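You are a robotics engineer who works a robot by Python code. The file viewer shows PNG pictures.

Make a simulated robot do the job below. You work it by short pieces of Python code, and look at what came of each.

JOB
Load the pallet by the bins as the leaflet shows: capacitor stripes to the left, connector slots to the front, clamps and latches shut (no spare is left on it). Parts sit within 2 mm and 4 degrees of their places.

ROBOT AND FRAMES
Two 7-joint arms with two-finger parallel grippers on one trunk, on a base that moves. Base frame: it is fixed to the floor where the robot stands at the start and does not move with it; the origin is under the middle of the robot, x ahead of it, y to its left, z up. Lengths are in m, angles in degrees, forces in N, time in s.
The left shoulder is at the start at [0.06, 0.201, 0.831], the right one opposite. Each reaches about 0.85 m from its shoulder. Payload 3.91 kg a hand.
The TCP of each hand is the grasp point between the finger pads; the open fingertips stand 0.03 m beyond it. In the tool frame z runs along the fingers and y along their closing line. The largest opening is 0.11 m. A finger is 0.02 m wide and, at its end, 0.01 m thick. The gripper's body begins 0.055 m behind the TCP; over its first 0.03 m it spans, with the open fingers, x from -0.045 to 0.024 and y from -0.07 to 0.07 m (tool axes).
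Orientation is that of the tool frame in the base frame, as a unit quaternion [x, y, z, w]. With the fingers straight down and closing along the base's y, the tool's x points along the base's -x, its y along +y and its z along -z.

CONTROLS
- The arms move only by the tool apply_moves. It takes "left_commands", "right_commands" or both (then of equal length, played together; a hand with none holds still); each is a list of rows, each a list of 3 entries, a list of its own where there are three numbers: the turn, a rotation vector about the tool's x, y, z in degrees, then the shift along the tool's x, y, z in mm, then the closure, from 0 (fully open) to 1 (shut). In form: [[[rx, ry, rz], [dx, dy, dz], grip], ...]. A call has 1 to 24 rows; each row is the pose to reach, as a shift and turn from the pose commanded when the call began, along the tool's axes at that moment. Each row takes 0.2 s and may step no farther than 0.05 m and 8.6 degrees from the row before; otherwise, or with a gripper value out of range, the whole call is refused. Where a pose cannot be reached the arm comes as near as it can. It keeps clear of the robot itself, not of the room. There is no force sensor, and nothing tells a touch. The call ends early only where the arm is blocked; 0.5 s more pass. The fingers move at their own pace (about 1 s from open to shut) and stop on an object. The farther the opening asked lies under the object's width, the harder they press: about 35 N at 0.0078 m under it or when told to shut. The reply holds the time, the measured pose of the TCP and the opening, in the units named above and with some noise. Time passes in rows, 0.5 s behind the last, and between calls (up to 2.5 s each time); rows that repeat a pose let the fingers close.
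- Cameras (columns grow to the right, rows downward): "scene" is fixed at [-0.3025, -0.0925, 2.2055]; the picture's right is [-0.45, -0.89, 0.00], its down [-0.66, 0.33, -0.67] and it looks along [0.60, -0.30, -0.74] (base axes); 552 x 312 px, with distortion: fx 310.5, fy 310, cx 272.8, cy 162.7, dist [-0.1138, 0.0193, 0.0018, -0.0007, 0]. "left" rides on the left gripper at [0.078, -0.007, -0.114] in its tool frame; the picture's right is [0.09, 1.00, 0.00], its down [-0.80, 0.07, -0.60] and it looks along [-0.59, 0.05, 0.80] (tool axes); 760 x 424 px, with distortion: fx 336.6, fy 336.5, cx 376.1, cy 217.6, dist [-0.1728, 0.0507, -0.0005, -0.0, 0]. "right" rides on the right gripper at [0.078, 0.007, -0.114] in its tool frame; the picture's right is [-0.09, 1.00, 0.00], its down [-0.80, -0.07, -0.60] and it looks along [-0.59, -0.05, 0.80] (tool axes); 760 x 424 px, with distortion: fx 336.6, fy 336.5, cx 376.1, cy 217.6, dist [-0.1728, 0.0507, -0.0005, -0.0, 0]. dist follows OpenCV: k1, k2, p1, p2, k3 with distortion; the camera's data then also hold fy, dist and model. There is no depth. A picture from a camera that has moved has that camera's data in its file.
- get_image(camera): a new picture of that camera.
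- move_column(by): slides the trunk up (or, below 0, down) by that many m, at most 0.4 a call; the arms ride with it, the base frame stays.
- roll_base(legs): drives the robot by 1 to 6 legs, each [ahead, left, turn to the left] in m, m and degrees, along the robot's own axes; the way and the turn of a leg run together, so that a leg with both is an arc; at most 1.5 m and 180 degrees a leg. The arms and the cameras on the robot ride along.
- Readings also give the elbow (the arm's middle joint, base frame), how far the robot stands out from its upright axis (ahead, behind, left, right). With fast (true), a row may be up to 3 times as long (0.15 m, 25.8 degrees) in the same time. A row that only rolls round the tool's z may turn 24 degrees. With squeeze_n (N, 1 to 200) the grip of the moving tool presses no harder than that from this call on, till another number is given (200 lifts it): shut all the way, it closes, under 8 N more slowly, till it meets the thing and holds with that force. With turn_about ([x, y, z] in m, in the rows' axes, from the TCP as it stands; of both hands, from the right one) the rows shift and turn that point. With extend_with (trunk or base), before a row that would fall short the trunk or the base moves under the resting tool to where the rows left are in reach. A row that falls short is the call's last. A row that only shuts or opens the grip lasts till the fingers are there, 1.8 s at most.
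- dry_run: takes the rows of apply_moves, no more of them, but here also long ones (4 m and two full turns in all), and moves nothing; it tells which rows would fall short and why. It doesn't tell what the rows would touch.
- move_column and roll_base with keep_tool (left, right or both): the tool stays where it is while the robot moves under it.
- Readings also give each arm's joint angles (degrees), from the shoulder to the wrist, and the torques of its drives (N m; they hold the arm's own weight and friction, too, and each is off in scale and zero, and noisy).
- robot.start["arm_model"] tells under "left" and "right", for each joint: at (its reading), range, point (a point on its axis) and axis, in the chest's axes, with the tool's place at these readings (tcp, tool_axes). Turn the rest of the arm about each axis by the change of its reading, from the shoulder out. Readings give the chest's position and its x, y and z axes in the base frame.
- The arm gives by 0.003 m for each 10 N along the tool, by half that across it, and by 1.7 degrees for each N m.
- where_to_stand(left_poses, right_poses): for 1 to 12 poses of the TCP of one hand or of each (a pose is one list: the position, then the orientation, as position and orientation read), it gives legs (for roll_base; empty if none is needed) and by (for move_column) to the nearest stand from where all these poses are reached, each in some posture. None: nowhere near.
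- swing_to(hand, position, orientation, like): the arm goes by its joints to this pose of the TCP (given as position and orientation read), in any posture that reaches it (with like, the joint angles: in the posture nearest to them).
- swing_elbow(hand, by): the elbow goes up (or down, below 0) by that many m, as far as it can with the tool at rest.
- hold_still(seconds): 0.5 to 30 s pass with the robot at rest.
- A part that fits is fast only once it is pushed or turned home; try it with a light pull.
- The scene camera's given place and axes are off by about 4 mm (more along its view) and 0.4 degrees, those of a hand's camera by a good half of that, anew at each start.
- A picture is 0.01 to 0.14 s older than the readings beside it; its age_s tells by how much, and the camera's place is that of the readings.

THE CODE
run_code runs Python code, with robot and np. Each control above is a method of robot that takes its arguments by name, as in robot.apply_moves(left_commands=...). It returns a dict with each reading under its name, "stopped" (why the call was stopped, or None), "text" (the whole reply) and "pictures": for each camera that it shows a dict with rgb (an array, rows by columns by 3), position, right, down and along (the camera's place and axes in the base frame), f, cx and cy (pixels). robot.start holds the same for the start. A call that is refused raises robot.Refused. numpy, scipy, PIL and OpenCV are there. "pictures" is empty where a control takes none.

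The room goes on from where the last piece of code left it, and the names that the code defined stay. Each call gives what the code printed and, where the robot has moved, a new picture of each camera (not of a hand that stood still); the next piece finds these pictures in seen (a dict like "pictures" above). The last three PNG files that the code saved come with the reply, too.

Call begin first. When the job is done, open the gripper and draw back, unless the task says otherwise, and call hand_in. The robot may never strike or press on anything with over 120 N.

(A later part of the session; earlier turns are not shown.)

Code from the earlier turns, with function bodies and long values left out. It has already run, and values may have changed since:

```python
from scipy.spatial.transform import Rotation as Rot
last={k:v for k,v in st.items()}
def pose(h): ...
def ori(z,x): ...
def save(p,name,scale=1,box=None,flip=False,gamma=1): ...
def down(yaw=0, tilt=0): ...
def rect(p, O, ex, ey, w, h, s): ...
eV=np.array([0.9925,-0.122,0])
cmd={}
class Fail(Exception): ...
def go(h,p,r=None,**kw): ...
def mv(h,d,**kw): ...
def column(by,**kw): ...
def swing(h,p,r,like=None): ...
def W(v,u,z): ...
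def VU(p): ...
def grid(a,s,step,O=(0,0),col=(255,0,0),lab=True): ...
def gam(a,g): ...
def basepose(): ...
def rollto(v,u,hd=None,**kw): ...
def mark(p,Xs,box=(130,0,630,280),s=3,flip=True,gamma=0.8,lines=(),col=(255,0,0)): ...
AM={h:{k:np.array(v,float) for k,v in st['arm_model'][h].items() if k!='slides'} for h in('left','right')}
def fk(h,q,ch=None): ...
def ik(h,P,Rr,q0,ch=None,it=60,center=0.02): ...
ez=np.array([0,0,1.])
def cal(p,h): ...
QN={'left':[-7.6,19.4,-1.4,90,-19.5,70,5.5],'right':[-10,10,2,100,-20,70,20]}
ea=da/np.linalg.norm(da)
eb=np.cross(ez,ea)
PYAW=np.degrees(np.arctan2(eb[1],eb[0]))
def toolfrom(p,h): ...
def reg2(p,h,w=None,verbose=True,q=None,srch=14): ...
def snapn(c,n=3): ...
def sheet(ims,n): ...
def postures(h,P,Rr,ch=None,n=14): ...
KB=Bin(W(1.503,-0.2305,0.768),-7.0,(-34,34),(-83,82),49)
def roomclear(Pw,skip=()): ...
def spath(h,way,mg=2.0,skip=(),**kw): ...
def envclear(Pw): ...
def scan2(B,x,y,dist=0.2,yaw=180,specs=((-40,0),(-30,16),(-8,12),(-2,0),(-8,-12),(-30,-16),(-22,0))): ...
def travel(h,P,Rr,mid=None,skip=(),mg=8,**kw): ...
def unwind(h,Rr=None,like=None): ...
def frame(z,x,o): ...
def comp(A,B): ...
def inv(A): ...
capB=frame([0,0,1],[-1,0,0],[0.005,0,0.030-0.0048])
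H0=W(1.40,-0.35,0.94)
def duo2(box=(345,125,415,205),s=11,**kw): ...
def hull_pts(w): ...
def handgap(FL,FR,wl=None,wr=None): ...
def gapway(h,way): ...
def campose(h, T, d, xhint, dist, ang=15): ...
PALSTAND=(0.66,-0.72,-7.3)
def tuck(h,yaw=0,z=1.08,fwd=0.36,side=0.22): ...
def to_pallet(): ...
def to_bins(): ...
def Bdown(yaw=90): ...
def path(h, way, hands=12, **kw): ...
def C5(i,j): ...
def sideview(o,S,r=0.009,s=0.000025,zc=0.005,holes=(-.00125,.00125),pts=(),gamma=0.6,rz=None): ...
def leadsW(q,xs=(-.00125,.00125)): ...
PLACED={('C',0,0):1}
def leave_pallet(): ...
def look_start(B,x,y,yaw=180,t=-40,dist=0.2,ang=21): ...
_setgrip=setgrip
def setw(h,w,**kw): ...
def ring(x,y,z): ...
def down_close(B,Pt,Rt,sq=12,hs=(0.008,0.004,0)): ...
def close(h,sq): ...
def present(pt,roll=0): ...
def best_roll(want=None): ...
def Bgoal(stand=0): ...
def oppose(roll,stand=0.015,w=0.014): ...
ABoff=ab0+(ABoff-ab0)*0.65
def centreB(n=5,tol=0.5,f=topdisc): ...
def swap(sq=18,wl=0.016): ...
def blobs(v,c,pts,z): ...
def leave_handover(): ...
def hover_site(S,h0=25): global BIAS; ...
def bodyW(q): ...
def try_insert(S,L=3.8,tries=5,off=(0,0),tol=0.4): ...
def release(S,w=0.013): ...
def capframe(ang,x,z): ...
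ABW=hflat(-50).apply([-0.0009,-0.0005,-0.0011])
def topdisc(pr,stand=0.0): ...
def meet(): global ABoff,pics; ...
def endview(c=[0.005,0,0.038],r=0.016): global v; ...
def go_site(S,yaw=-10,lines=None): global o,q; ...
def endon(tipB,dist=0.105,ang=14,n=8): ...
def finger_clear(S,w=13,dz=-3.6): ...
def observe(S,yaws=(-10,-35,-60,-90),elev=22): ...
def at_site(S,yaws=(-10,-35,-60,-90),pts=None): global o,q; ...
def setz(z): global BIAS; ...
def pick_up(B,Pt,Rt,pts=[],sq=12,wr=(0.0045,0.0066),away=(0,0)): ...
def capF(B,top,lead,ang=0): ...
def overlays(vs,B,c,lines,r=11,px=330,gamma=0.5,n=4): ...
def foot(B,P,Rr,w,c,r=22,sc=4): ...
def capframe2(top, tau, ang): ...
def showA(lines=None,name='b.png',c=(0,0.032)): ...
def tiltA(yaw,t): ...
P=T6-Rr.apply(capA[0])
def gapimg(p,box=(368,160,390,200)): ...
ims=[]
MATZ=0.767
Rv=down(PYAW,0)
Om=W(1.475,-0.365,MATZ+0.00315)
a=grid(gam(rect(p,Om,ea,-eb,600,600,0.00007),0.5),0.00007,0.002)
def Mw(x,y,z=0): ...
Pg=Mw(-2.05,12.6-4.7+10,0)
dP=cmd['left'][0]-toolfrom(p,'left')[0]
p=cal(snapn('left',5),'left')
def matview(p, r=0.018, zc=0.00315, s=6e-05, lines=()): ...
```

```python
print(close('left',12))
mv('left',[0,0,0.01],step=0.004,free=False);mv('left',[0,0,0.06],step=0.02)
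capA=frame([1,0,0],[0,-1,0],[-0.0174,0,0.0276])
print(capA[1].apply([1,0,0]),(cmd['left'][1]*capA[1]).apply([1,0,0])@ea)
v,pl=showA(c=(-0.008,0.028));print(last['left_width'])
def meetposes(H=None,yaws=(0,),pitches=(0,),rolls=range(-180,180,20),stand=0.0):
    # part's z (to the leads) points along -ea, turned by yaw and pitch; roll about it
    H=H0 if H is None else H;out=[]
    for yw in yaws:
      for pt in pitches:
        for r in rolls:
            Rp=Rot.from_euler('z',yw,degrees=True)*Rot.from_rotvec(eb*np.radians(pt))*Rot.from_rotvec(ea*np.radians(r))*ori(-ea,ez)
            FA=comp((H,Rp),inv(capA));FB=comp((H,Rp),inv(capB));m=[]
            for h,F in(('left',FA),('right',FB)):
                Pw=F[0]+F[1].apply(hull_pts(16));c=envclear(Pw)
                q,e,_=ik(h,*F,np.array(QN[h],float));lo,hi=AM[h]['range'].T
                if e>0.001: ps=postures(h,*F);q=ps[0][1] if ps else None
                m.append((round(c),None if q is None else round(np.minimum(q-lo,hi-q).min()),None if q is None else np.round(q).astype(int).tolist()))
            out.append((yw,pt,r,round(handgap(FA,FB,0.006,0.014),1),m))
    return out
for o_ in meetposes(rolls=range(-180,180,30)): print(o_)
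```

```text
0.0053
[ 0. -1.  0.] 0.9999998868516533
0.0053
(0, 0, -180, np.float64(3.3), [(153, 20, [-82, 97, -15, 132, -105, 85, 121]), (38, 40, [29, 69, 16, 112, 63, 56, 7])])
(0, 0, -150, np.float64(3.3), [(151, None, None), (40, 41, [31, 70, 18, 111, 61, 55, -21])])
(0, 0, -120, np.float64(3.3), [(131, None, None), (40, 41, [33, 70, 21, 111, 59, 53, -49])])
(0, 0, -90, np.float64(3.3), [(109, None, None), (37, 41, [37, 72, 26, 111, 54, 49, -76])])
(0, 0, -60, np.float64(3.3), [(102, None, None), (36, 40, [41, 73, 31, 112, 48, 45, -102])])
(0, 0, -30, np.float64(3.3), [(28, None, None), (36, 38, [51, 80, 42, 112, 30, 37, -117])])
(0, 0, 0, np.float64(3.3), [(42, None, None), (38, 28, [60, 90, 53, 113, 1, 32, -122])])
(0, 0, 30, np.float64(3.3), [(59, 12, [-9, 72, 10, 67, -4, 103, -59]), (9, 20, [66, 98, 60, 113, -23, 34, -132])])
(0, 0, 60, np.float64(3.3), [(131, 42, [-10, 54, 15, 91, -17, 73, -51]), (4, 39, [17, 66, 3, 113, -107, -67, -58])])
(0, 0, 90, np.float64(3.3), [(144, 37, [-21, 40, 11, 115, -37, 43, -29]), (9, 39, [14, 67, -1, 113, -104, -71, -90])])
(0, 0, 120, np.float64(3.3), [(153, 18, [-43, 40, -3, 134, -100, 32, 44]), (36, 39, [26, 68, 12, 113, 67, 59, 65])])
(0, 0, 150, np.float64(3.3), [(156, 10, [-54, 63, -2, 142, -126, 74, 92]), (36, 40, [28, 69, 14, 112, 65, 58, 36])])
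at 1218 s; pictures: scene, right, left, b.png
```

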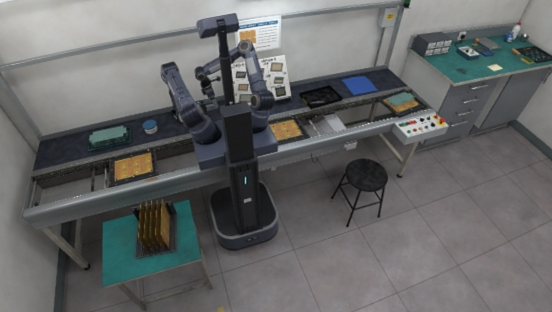

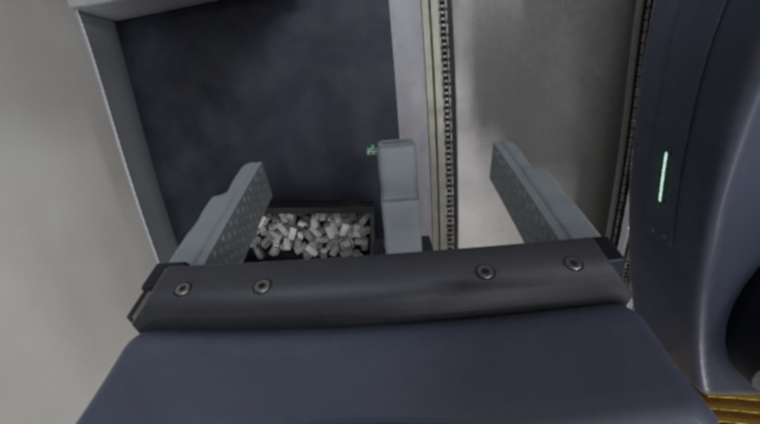

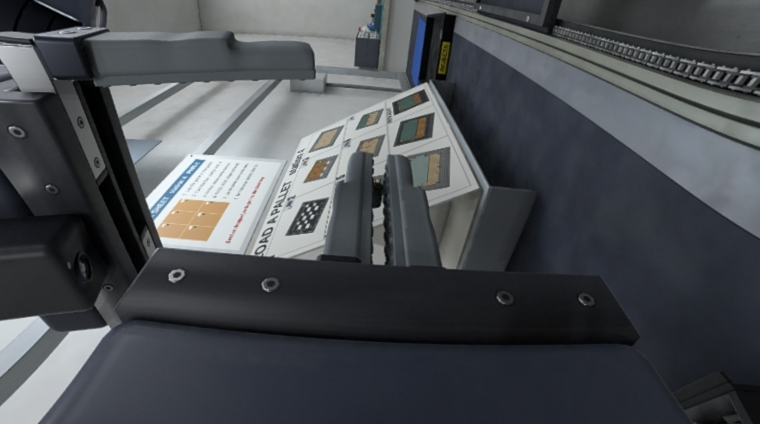

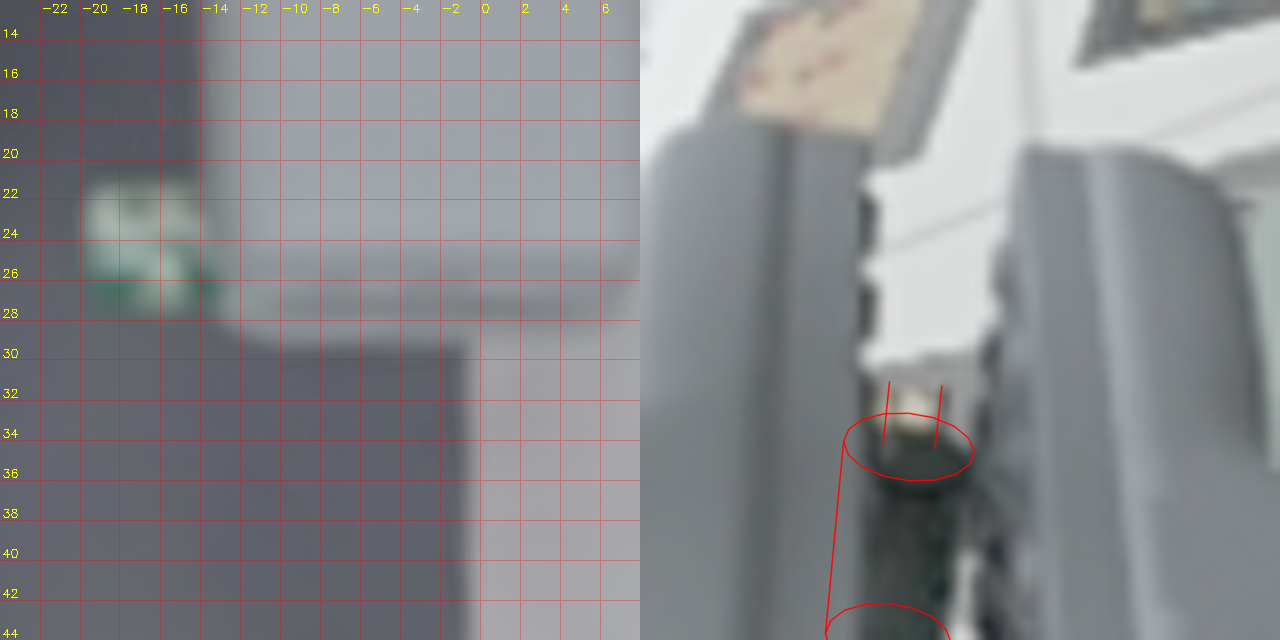

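```python
capA=frame([1,0,0],[0,-np.cos(np.radians(15)),-np.sin(np.radians(15))],[-0.0171,0,0.0264])
H1=W(1.405,-0.29,0.94)
for o_ in meetposes(H1,yaws=(0,-15),rolls=range(45,125,15)): print(o_)
print(AM['right']['range'].tolist(),last['right_joint angles'],last['left_joint angles'])
```

```text
(0, 0, 45, np.float64(2.4), [(140, 42, [-5, 50, 13, 95, -19, 73, -57]), (16, 40, [18, 71, 15, 112, -103, -55, -44])])
(0, 0, 60, np.float64(2.4), [(185, 45, [-8, 42, 12, 107, -26, 57, -50]), (16, 40, [9, 70, 5, 112, -97, -65, -61])])
(0, 0, 75, np.float64(2.4), [(190, 33, [-13, 35, 9, 119, -38, 40, -37]), (16, 40, [5, 70, 1, 112, -94, -69, -77])])
(0, 0, 90, np.float64(2.4), [(195, 22, [-25, 32, -1, 130, -65, 26, -7]), (17, 40, [3, 70, -1, 112, -93, -70, -92])])
(0, 0, 105, np.float64(2.4), [(201, 12, [-23, 34, 6, 140, -112, 36, 42]), (23, 41, [19, 73, 16, 111, 76, 55, 76])])
(0, 0, 120, np.float64(2.4), [(208, 5, [-18, 46, 14, 147, -133, 64, 65]), (39, 41, [20, 73, 17, 111, 75, 54, 61])])
(-15, 0, 45, np.float64(2.4), [(140, 39, [-10, 52, 10, 93, -22, 76, -67]), (28, 30, [8, 72, 5, 122, -75, -69, -65])])
(-15, 0, 60, np.float64(2.4), [(178, 47, [-8, 43, 14, 105, -30, 60, -60]), (29, 30, [6, 72, 3, 122, -74, -71, -80])])
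(-15, 0, 75, np.float64(2.4), [(188, 34, [-11, 36, 11, 118, -40, 42, -51]), (32, 26, [51, 92, 44, 122, -97, -19, -101])])
(-15, 0, 90, np.float64(2.4), [(199, 22, [-20, 31, 0, 130, -63, 23, -27]), (43, 31, [18, 74, 13, 121, -79, -60, -113])])
(-15, 0, 105, np.float64(2.4), [(202, 11, [-2, 33, 21, 141, -121, 35, 26]), (56, 31, [13, 73, 9, 121, -77, -65, -127])])
(-15, 0, 120, np.float64(2.4), [(204, 3, [20, 51, 40, 149, -146, 68, 34]), (68, 31, [26, 77, 21, 121, 98, 51, 35])])
[[-129.0, 129.0], [-84.0, 118.0], [-147.0, 147.0], [2.0, 152.0], [-164.0, 164.0], [-115.0, 115.0], [-172.0, 172.0]] [-12.8, 60.6, 45.7, 97.1, -59.8, 83.2, -3.9] [3.4, 67.0, -20.9, 112.7, 78.9, 89.2, -92.3]
at 1218 s; pictures: none, as the robot has not moved
```

```python
def partR(yw,pt,r): return Rot.from_euler('z',yw,degrees=True)*Rot.from_rotvec(eb*np.radians(pt))*Rot.from_rotvec(ea*np.radians(r))*ori(-ea,ez)
def oppose2(H,Rp,stand=0.015,w=0.014):
    global ABoff
    FA=comp((H,Rp),inv(capA))
    if handgap(FA,cmd['right'])<40 or gapway('left',[FA])<25: tuck('right',90,z=1.10,side=0.3,fwd=0.33)
    travel('left',*FA);ABoff=FA[1].inv().apply(ABW)*0.5
    setw('right',w,squeeze_n=30)
    P,Rr=Bgoal(0.06);travel('right',P,Rr,mid=P+0.03*ea+[0,0,0.06]-0.04*eb)
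    path('right',[Bgoal(stand)],hands=5,step=0.015)
oppose2(H1,partR(-15,0,75))
bx=dict(box=(335,115,425,215),s=8)
pics=duo2(**bx);print(last['left_joint angles'],last['right_joint angles'],topdisc(pics[1],0.015))
```

```text
[-57.2, 45.8, -47.4, 118.6, 22.8, 35.5, -106.5] [1.8, 71.9, -3.8, 122.9, -73.7, -78.1, -94.3] (array([-0.5939,  0.7407]), np.float32(27.657064), array([377.875, 150.625]))
at 1239 s; pictures: scene, right, left, a.png
```

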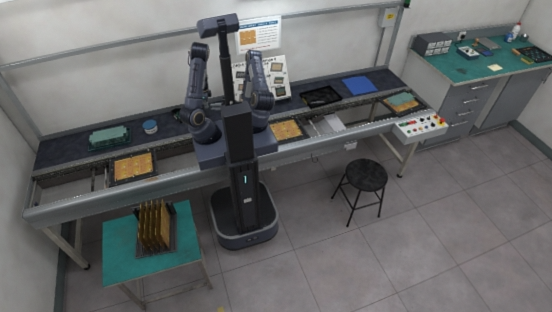

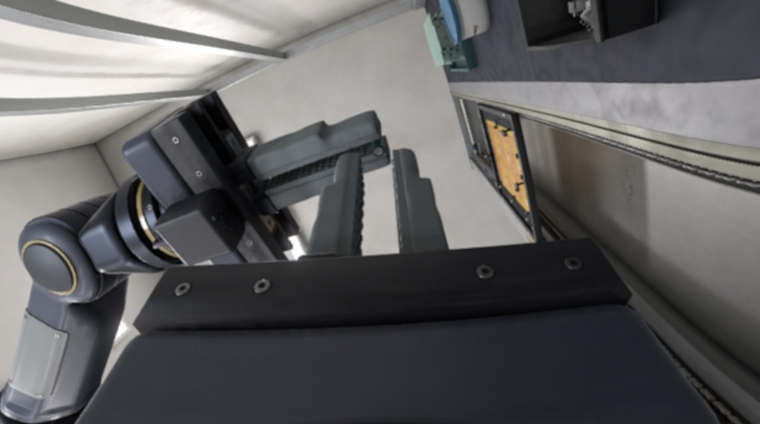

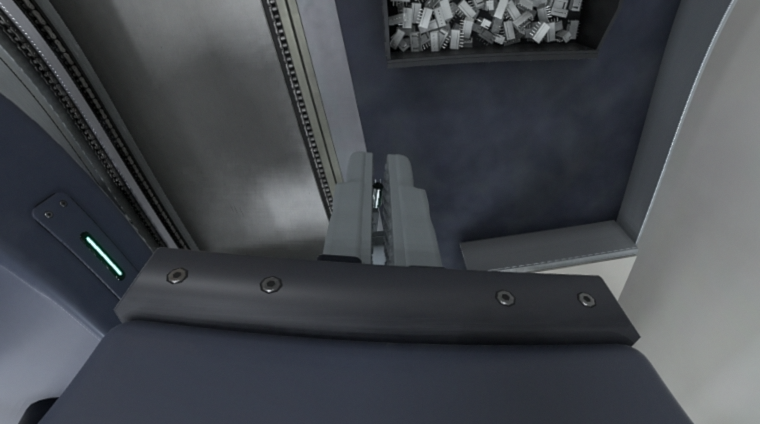

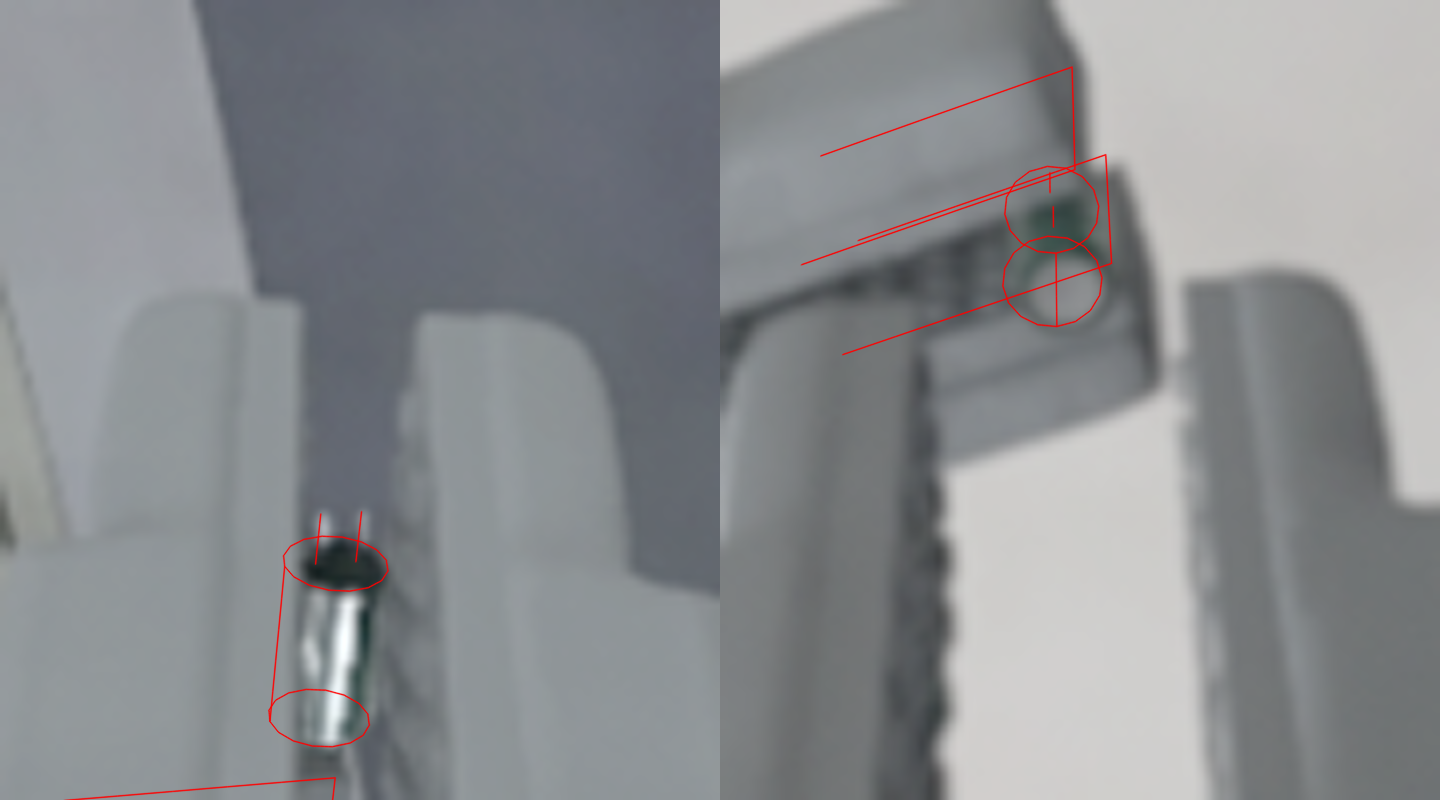

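```python
ABoff=ABoff-0.7*(cmd['left'][1].inv()*cmd['right'][1]).apply([-0.5e-3,0.74e-3,0])
path('right',[Bgoal(0.004)],hands=None,step=0.004,free=False,chk=False)
bx=dict(box=(335,130,425,230),s=8)
pics=duo2(**bx);print(topdisc(pics[1],0.004))
```

```text
(array([-1.0843,  0.8441]), np.float32(35.271748), array([378.375, 161.375]))
at 1240 s; pictures: scene, right, a.png
```

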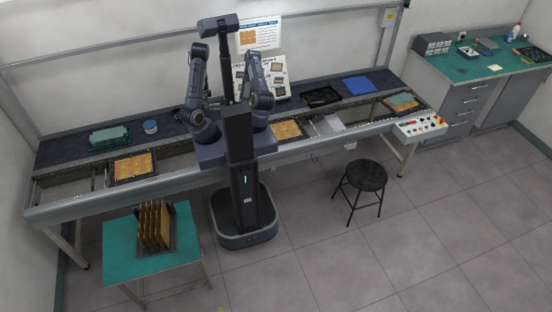

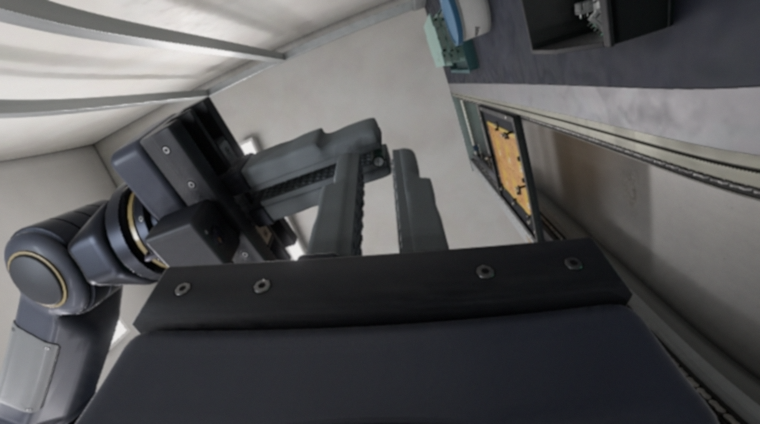

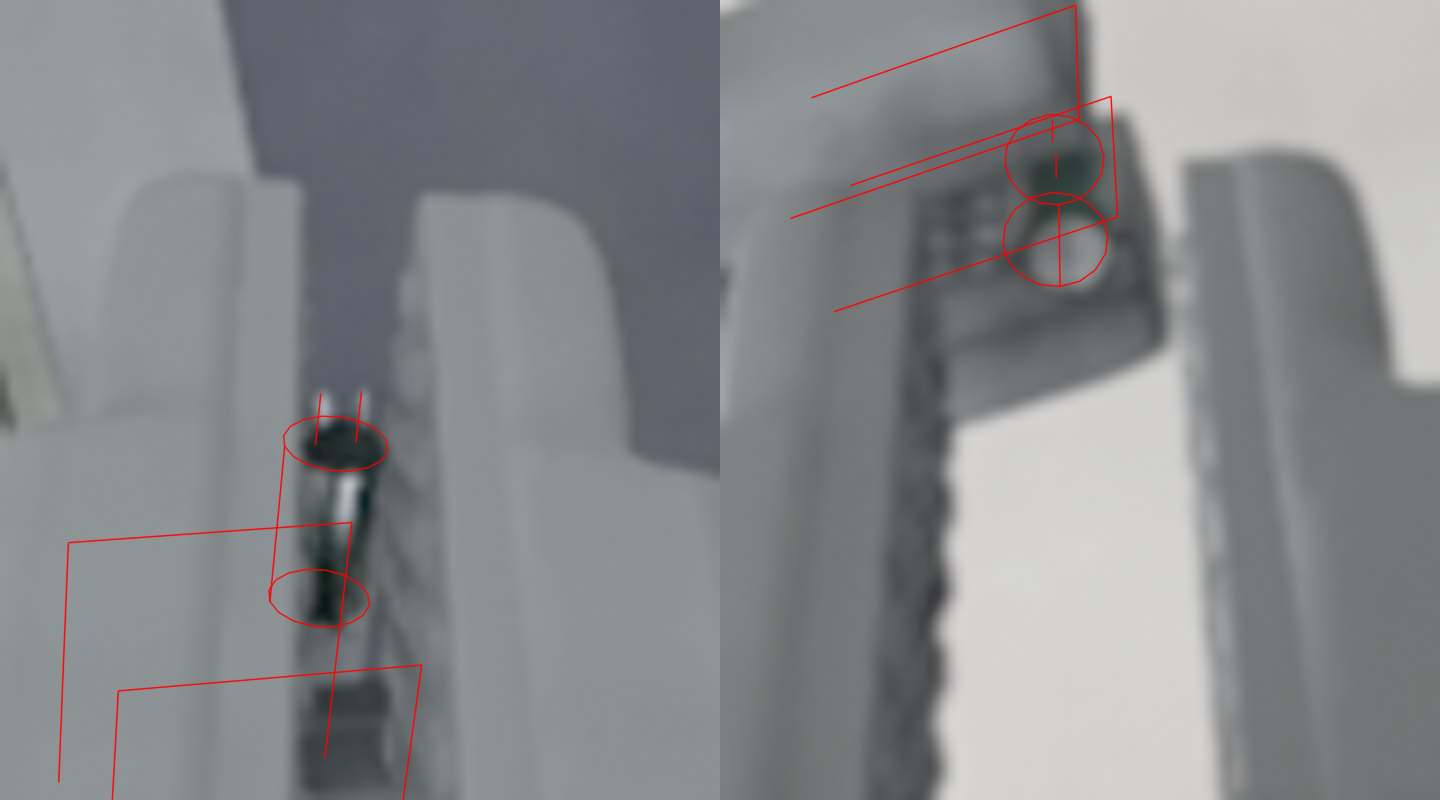

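```python
ABoff=ABoff-0.7*(cmd['left'][1].inv()*cmd['right'][1]).apply([-1.4e-3,0.84e-3,0.6e-3])
path('right',[Bgoal(0.0)],hands=None,step=0.003,free=False,chk=False)
d=centreB(f=topdisc);pics=duo2(**bx)
def swap2(sq=18,wl=0.016,wr=(0.004,0.0068)):
    w=close('right',sq);print('right',w)
    if not wr[0]<w<wr[1]: print('not holding');return False
    setw('left',wl,squeeze_n=30);z=cmd['right'][1].apply([0,0,1])
    mv('left',0.012*z,step=0.004,free=False,chk=False,hands=None);mv('left',0.045*z,step=0.02,hands=None)
    print(last['right_width']);return True
print(d)
```

```text
disc [ 0.32 -0.6 ] 19
disc [ 0.15 -0.26] 22
[ 0.1526 -0.2646]
at 1242 s; pictures: scene, right, a.png
```

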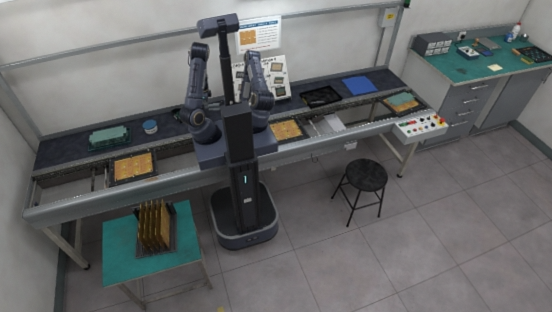

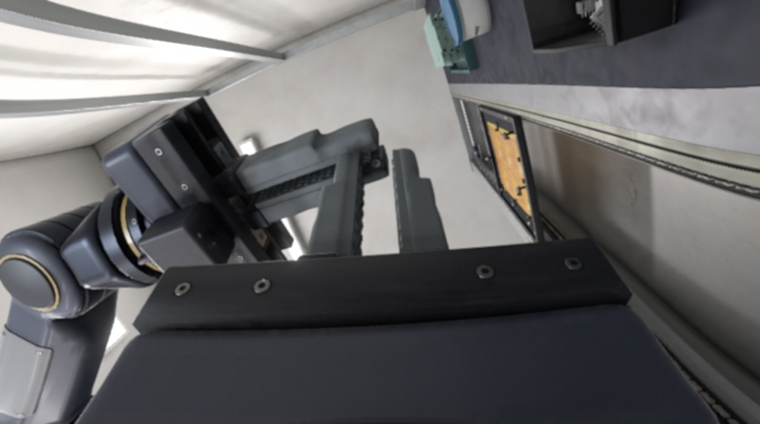

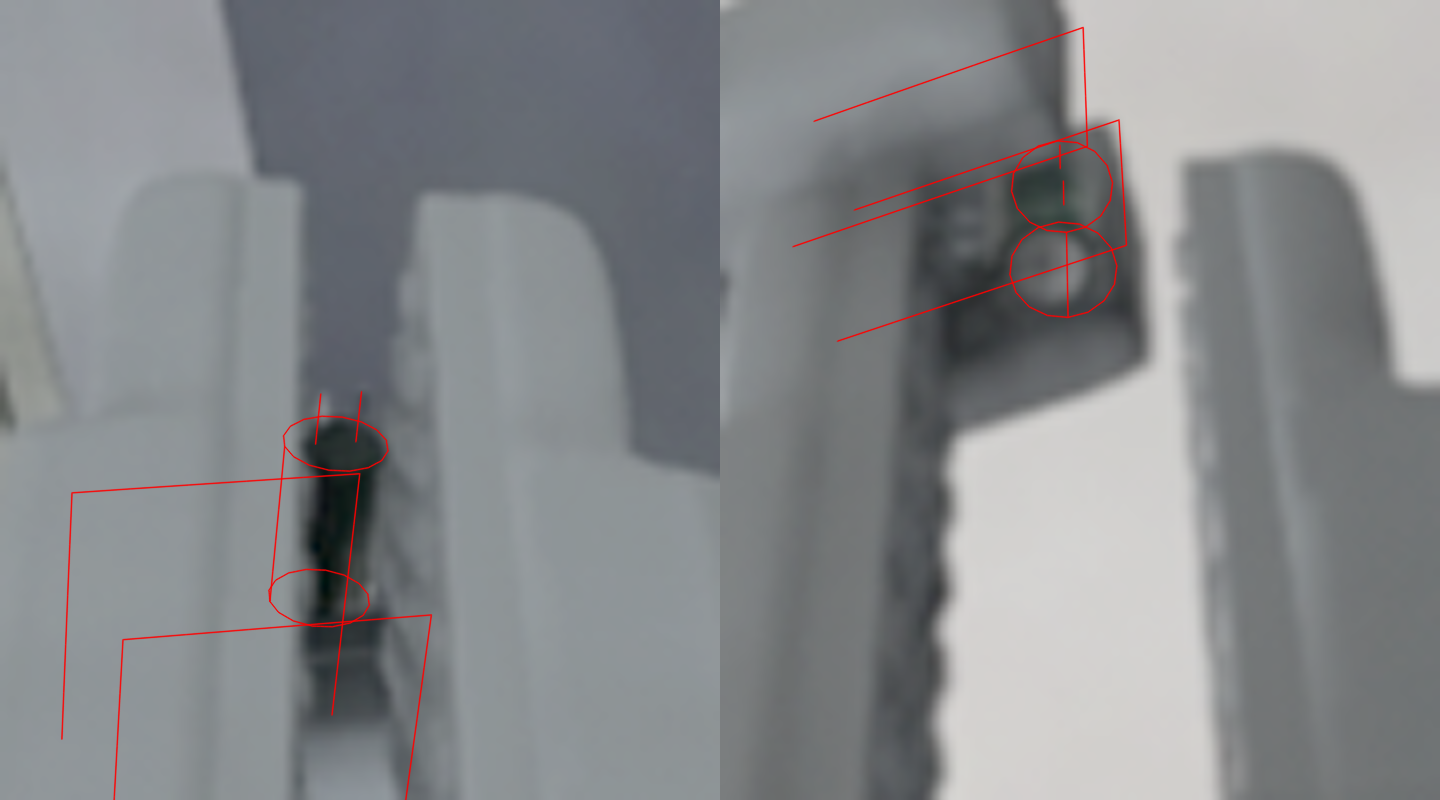

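```python
def endon(tipB,dist=0.105,ang=14,n=8):
    P,Rr=cmd['right'];zc=Rr.apply([0,0,1]);tip=P+Rr.apply(tipB);x=-Rr.apply([1,0,0])
    E=campose('left',tip,-zc,x,dist,ang);E0=campose('left',tip,-zc,x,dist+0.07,ang)
    travel('left',*E0,mid=tip+0.12*zc+[0,0,0.03]);spath('left',[E]);return cal(snapn('left',n),'left')
if swap2():
    print(topdisc(snapn('right',4)));endview()
```

```text
right 0.0049
0.0049
(array([-4.3155, -1.2725]), np.float32(53.401085), array([374.625, 171.625]))
at 1254 s; pictures: scene, right, left, a.png
```

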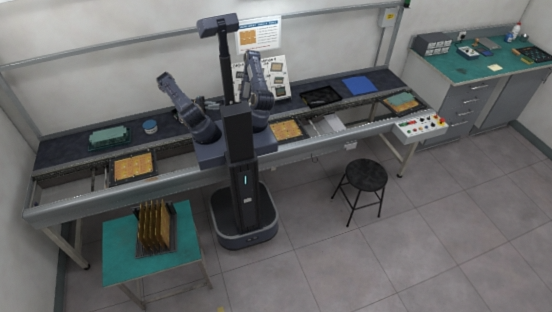

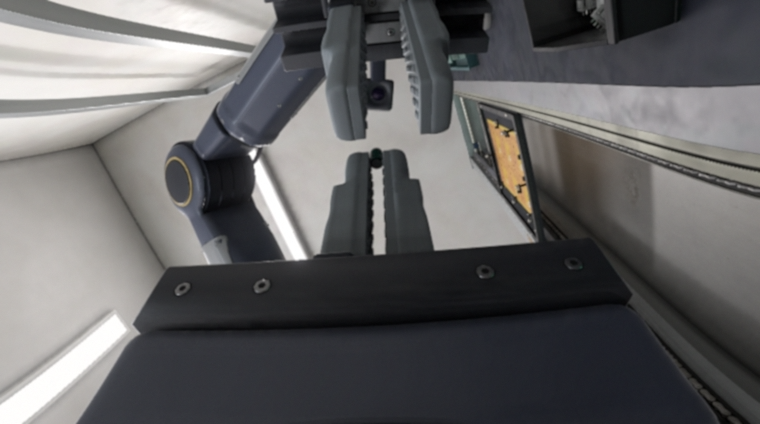

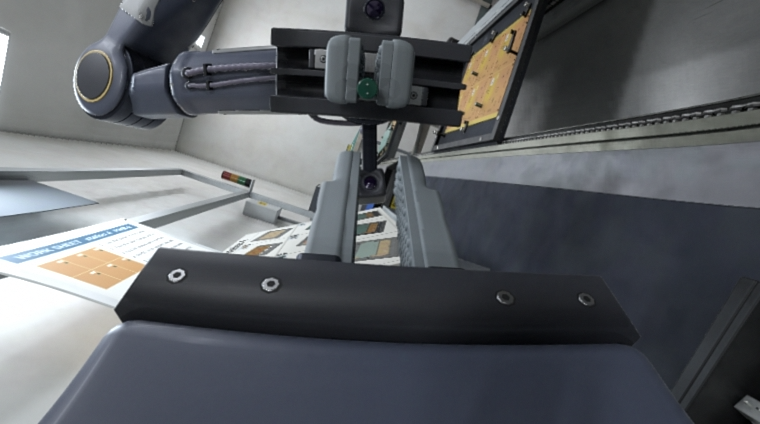

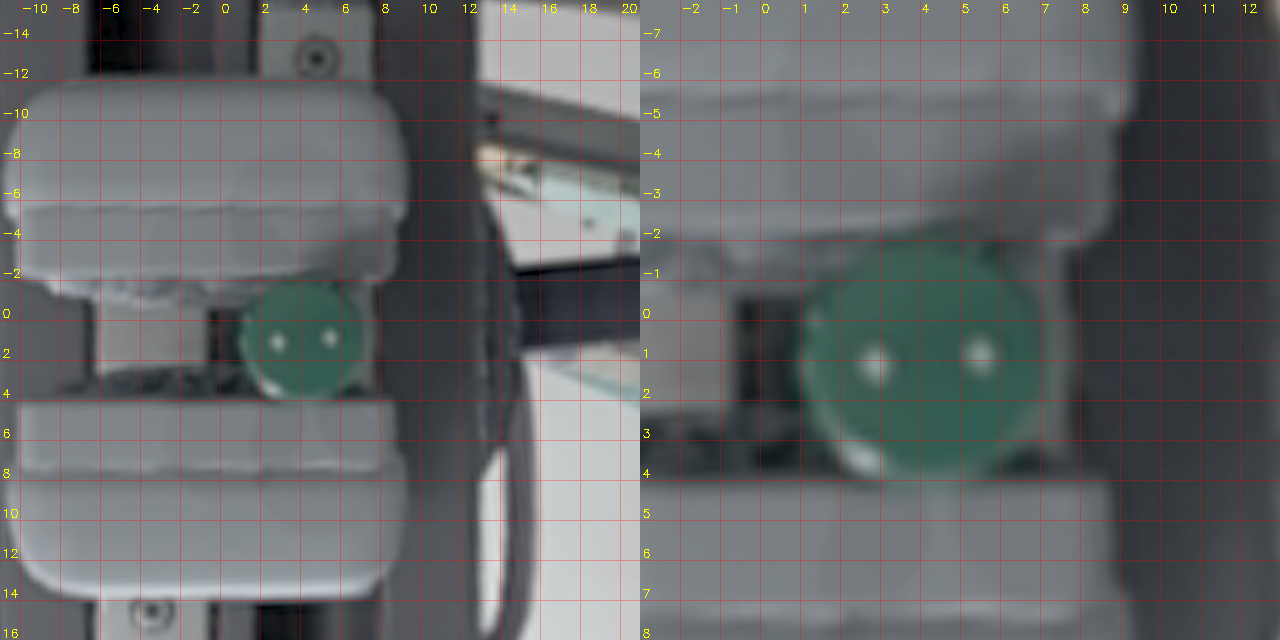

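```python
leadB=np.array([0.00537,-0.00015,0.0393]);RcB=Rot.from_euler('z',5.3,degrees=True);RI=Bdown(90)*RcB.inv()
S=C5(-1,1)
leave_handover();print(last['right_width'],last['right_joint angles']);to_pallet();at_site(S)
```

```text
Traceback (most recent call last):
  File "code163", line 3, in <module>
    leave_handover();print(last['right_width'],last['right_joint angles']);to_pallet();at_site(S)
    ~~~~~~~~~~~~~~^^
  File "code122", line 11, in leave_handover
    tuck('left');tuck('right',90)
                 ~~~~^^^^^^^^^^^^
  File "code91", line 8, in tuck
    if abs(q[4])>95 or q[5]<0: swing(h,P,Rr,like=np.array(QN[h])+[0,0,0,0,0,0,yaw*(1 if h=='left' else -1)])
                               ~~~~~^^^^^^^^^^^^^^^^^^^^^^^^^^^^^^^^^^^^^^^^^^^^^^^^^^^^^^^^^^^^^^^^^^^^^^^^
  File "code20", line 56, in swing
    res=upd(robot.swing_to(hand=h,position=[float(x) for x in p],orientation=r.as_quat().tolist(),**kw)); cmd[h]=(np.array(p,float),r);cvar[h]=0.3
            ~~~~~~~~~~~~~~^^^^^^^^^^^^^^^^^^^^^^^^^^^^^^^^^^^^^^^^^^^^^^^^^^^^^^^^^^^^^^^^^^^^^^^^^^^^^
Refused: it found no way there; nothing moved
at 1265 s; pictures: scene, right, left
```

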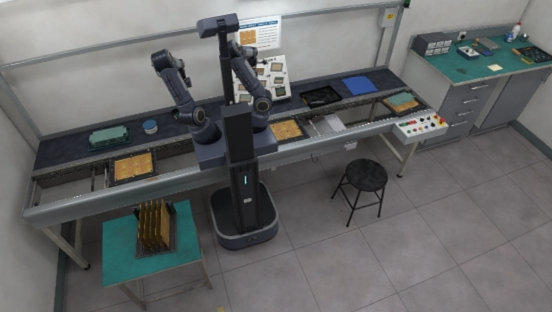

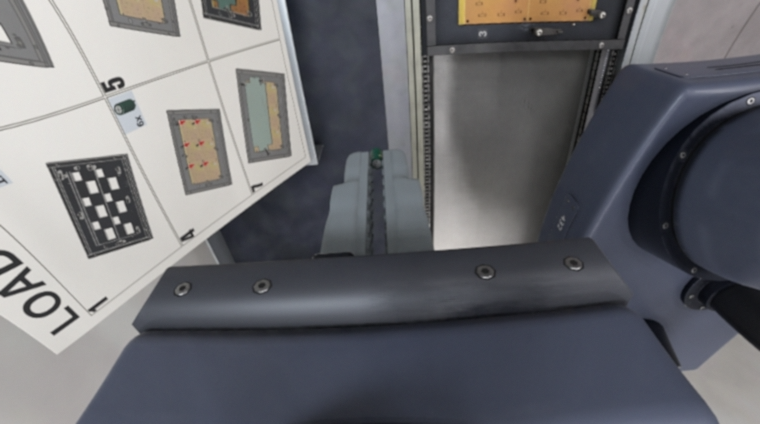

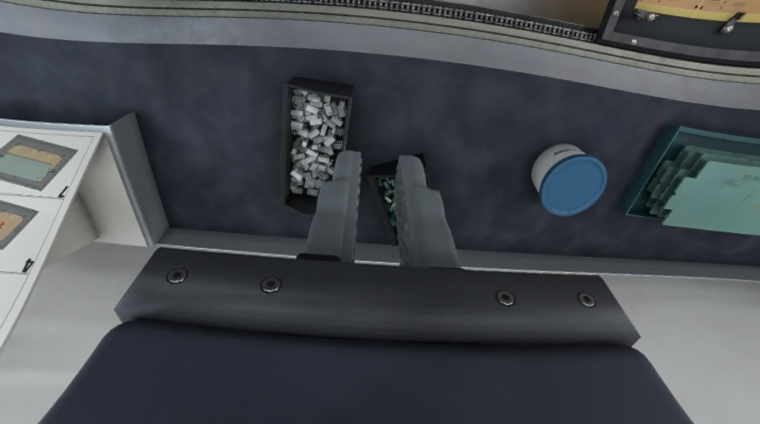

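```python
print(last['right_joint angles'],last['left_joint angles'],QN)
rollto(*PALSTAND)
try:
    unwind('right')
except Exception as e: print(e)
print(last['right_joint angles'],last['right_width'])
```

```text
[-71.9, 47.1, -95.4, 118.2, -147.2, -62.0, 53.2] [-38.6, 10.4, -34.7, 118.2, -16.9, 56.1, 14.2] {'left': [-7.6, 19.4, -1.4, 90, -19.5, 70, 5.5], 'right': [-10, 10, 2, 100, -20, 70, 20]}
it found no way there; nothing moved
[-60.5, 49.8, -91.8, 110.8, -143.7, -64.0, 48.2] 0.0049
at 1269 s; pictures: scene, right, left
```

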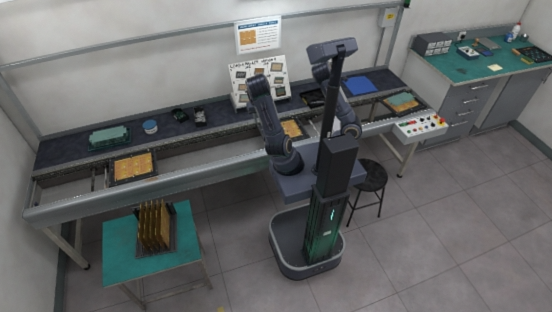

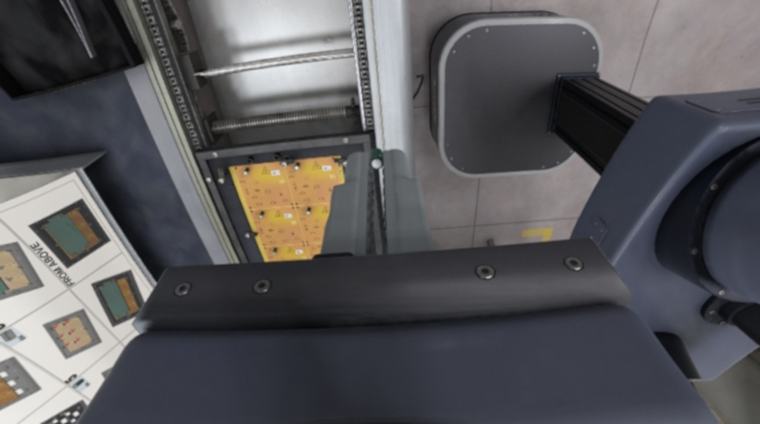

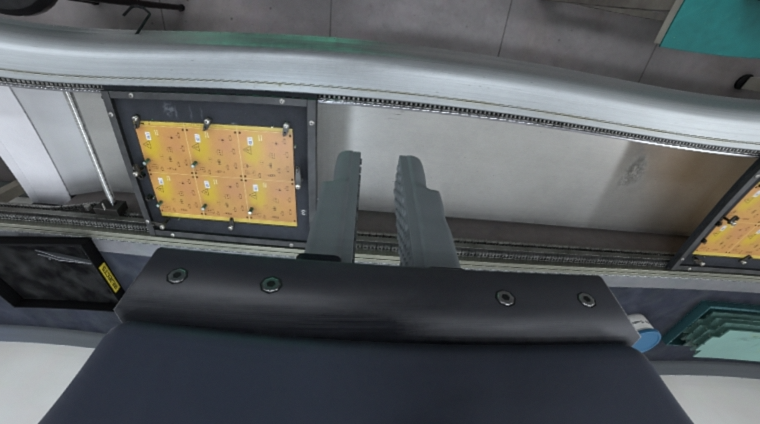

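```python
def jplan(h,qt,n=8,via=()):
    qs=[np.array(last[h+'_joint angles'],float)]+[np.array(v,float) for v in via]+[np.array(qt,float)];out=[]
    for a,b in zip(qs[:-1],qs[1:]):
        for t in np.linspace(0,1,n+1)[1:]:
            q=a+(b-a)*t;p,R,pts,_=fk(h,q);F=(p,Rot.from_matrix(R));o='left' if h=='right' else 'right'
            out.append((q,F,round(min(roomclear(p+F[1].apply(hull_pts(110))).values())),round(handgap(*((F,cmd[o]) if h=='left' else (cmd[o],F))))))
    return out
b,hd=basepose();Pn=b+Rot.from_euler('z',hd,degrees=True).apply([0.36,-0.22,1.08]);qt,e,_=ik('right',Pn,down(hd+90,0),np.array(QN['right'])+[0,0,0,0,0,0,-90]);print(qt,e)
pl_=jplan('right',qt)
for q,F,c,g in pl_: print(q.round(),VU(F[0]).round(2),F[1].apply([0,0,1]).round(2),c,g)
```

```text
[ -6.3314   8.4926  -0.1821 118.1888 -23.6867  57.8741 -70.2019] 6.95000264118802e-06
[ -54.   45.  -80.  112. -129.  -49.   33.] [ 1.11 -0.96  1.05] [ 0.28  0.09 -0.96] 237 363
[ -47.   39.  -69.  113. -114.  -34.   19.] [ 1.16 -0.95  1.05] [ 0.5   0.09 -0.86] 221 366
[-40.  34. -57. 114. -99. -18.   4.] [ 1.19 -0.97  1.05] [ 0.63 -0.   -0.77] 221 373
[-33.  29. -46. 114. -84.  -3. -11.] [ 1.19 -0.99  1.06] [ 0.65 -0.14 -0.75] 224 374
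[-27.  24. -35. 115. -69.  12. -26.] [ 1.17 -1.    1.06] [ 0.57 -0.24 -0.79] 226 366
[-20.  19. -23. 116. -54.  27. -41.] [ 1.13 -1.    1.05] [ 0.41 -0.25 -0.88] 231 362
[-13.  14. -12. 117. -39.  43. -55.] [ 1.08 -0.98  1.06] [ 0.21 -0.16 -0.96] 249 360
[ -6.   8.  -0. 118. -24.  58. -70.] [ 1.01 -0.95  1.08] [ 0. -0. -1.] 284 340
at 1269 s; pictures: none, as the robot has not moved
```

```python
def jgo(h,plan,stride=2):
    i=-1
    while i<len(plan)-1:
        for st in(stride,1):
            j=min(i+st,len(plan)-1);q,F,c,g=plan[j]
            assert min(x[2] for x in plan[i+1:j+1])>40 and min(x[3] for x in plan[i+1:j+1])>40
            try: swing(h,*F,like=q);i=j;break
            except robot.Refused as e:
                print('refused',j,e)
                if st==1: raise
        print(last[h+'_joint angles'])
jgo('right',pl_);print(last['right_width'])
column(1.01-last['chest position'][2]);at_site(S)
```

```text
[-47.4, 38.9, -69.0, 112.9, -114.7, -33.2, 19.5]
refused 3 it found no way there; nothing moved
[-40.1, 33.2, -56.8, 114.1, -99.4, -17.3, 4.0]
refused 4 it found no way there; nothing moved
[-33.3, 28.3, -45.7, 115.0, -84.0, -2.8, -11.2]
refused 5 it found no way there; nothing moved
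[-26.9, 23.5, -34.8, 115.9, -68.8, 12.2, -25.9]
[-13.4, 13.4, -11.6, 117.5, -38.7, 43.2, -55.1]
[-8.0, 8.0, -1.8, 118.5, -23.4, 58.1, -70.4]
0.0049
arrive [ 0.44  0.57 24.88] [ 0.03  0.05 -0.27] 78
[ 1.09  0.03 14.  ] [-0.04  0.05 -0.23] 77
[-0.47  0.85  8.94] [-0.01  0.   -0.25] 77
[0.79 0.22 5.3 ] [-0.03  0.03 -0.25] 73
(np.int64(-10), np.float64(0.21000000000000005)) [-71.6, 75.1, -57.9, 130.8, -9.9, -42.7, 52.3] [-23.7, 64.3, 4.9, 73.4, -27.7, 54.9, -50.3]
[0.28 0.35 2.58]
reg2 left 84 [ 1.9 -1.4  1.   1.   1.7  0.2] 0.18
at 1292 s; pictures: scene, right, left, a.png
```

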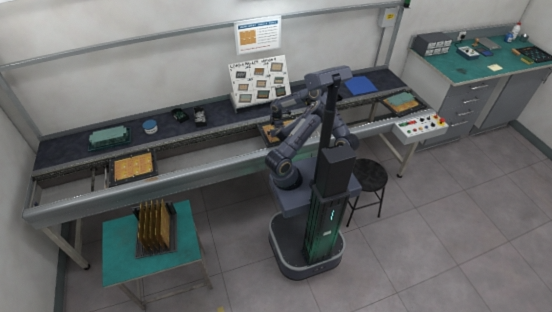

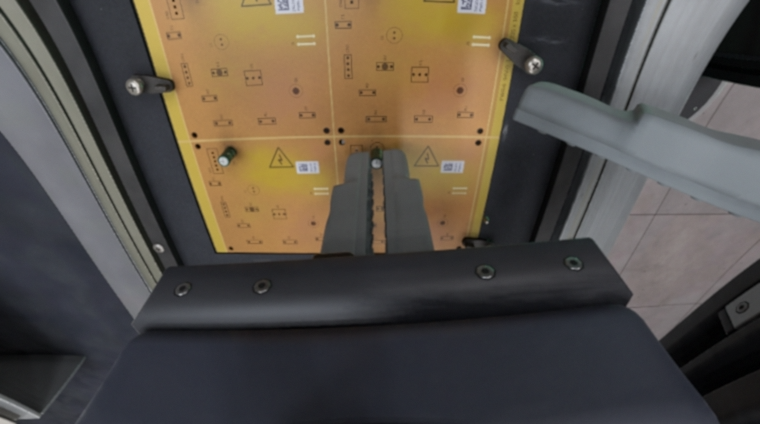

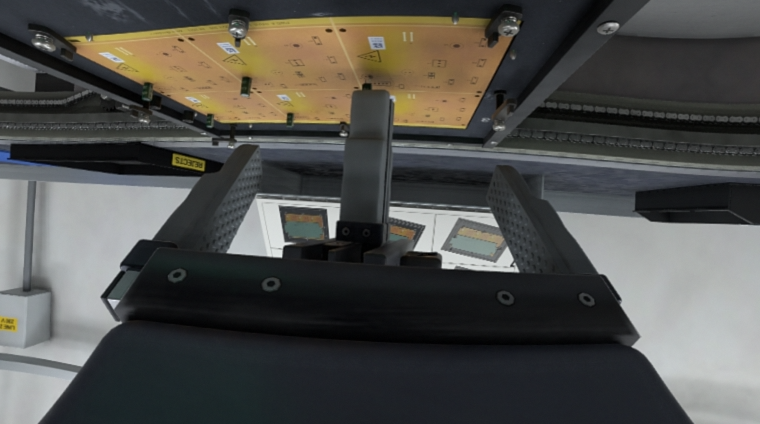

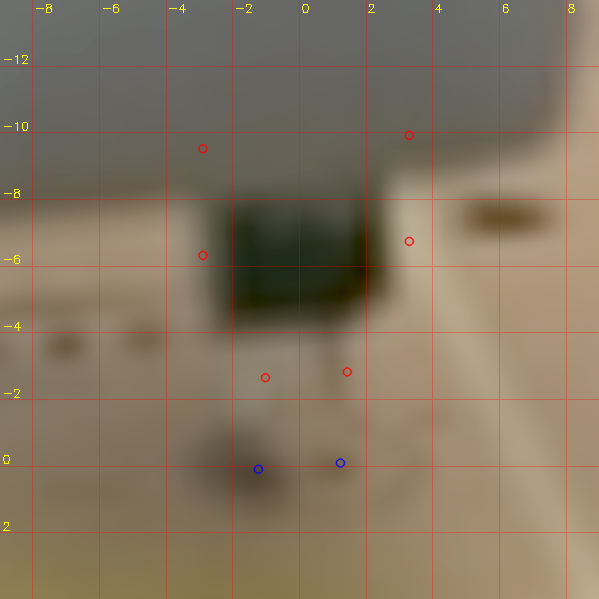

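```python
leadB=np.array([0.00492,-0.00015,0.0405])
e,q=try_insert(S,L=3.6,tries=6)
o=reg2(snapn('left',5),'left');A1=sideview(o,S,pts=leadsW(q)+bodyW(q),s=0.00004);save(A1,'a.png')
```

```text
hover [0.31 0.08 1.43] down [ 0.21  0.28 -1.75] [-0.04  0.02 -0.17]
   on [-0.21  0.   -2.31]
   seat [ 0.24 -0.22 -3.65] [ 0.03 -0.04 -0.16]
reg2 left 79 [ 1.4 -1.5  0.9  0.7  0.9  1.4] 0.13
at 1297 s; pictures: scene, right, a.png
```

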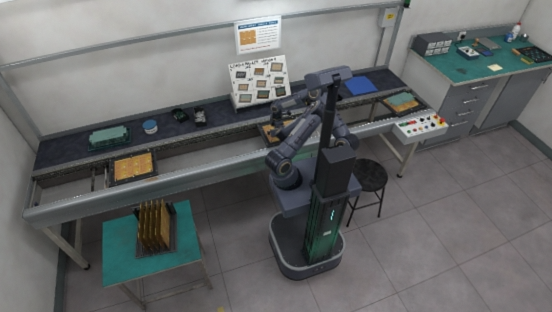

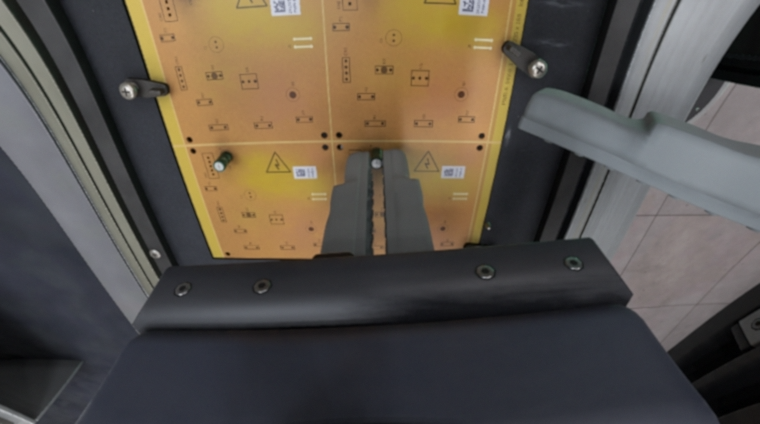

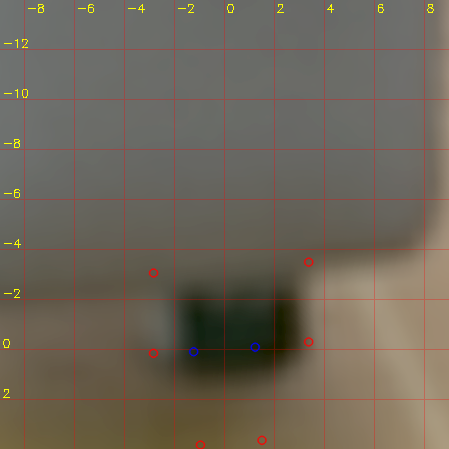

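```python
A=release(S);PLACED[('C',-1,1)]=1
mv('right',[0,0,0.07]);o=reg2(snapn('left',6),'left')
save(sheet([sideview(o,C5(i,j),s=0.00006) for j in(0,1) for i in(-1,0,1)],3),'c.png')
def tuck(h,yaw=0,z=1.08,fwd=0.36,side=0.22):
    b,hd=basepose();P=b+Rot.from_euler('z',hd,degrees=True).apply([fwd,side if h=='left' else -side,z]);Rr=down(hd+yaw,0)
    try: travel(h,P,Rr,mid=(P+cmd[h][0])/2+[0,0,0.03])
    except Fail as e: print('unwind');unwind(h);travel(h,P,Rr)
    q=last[h+'_joint angles']
    if abs(q[4])>95 or q[5]<0:
        qt,e,_=ik(h,P,Rr,np.array(QN[h])+[0,0,0,0,0,0,-yaw]);jgo(h,jplan(h,qt,10),stride=2)
leave_pallet();to_bins();setw('left',0.11)
print({k:v for k,v in KB.__dict__.items() if not(hasattr(v,'size') and v.size>10)})
look_start(KB,0,0,t=-22,dist=0.26)
kv=[]
for y in(-45,0,45):
    kv+=scan2(KB,0,y,dist=0.225,specs=((-36,0),(-24,11),(-10,0),(-24,-11),(-22,0)))
print(len(kv))
```

```text
reg2 left 87 [ 1.4 -1.4  0.8  0.8  0.6  1.4] 0.14
reg2 left 81 [ 1.5 -1.3  0.8  0.9  0.5  1.2] 0.16
{'O': array([ 1.4636, -0.4121,  0.768 ]), 'yaw': -7.0, 'l': array([ 0.9925, -0.1219,  0.    ]), 'e1': array([-0.1219, -0.9925,  0.    ]), 'e2': array([-0.9925,  0.1219, -0.    ]), 'lx': (-34, 34), 'ly': (-83, 82), 'top': 49}
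15
at 1340 s; pictures: scene, right, left, c.png
```

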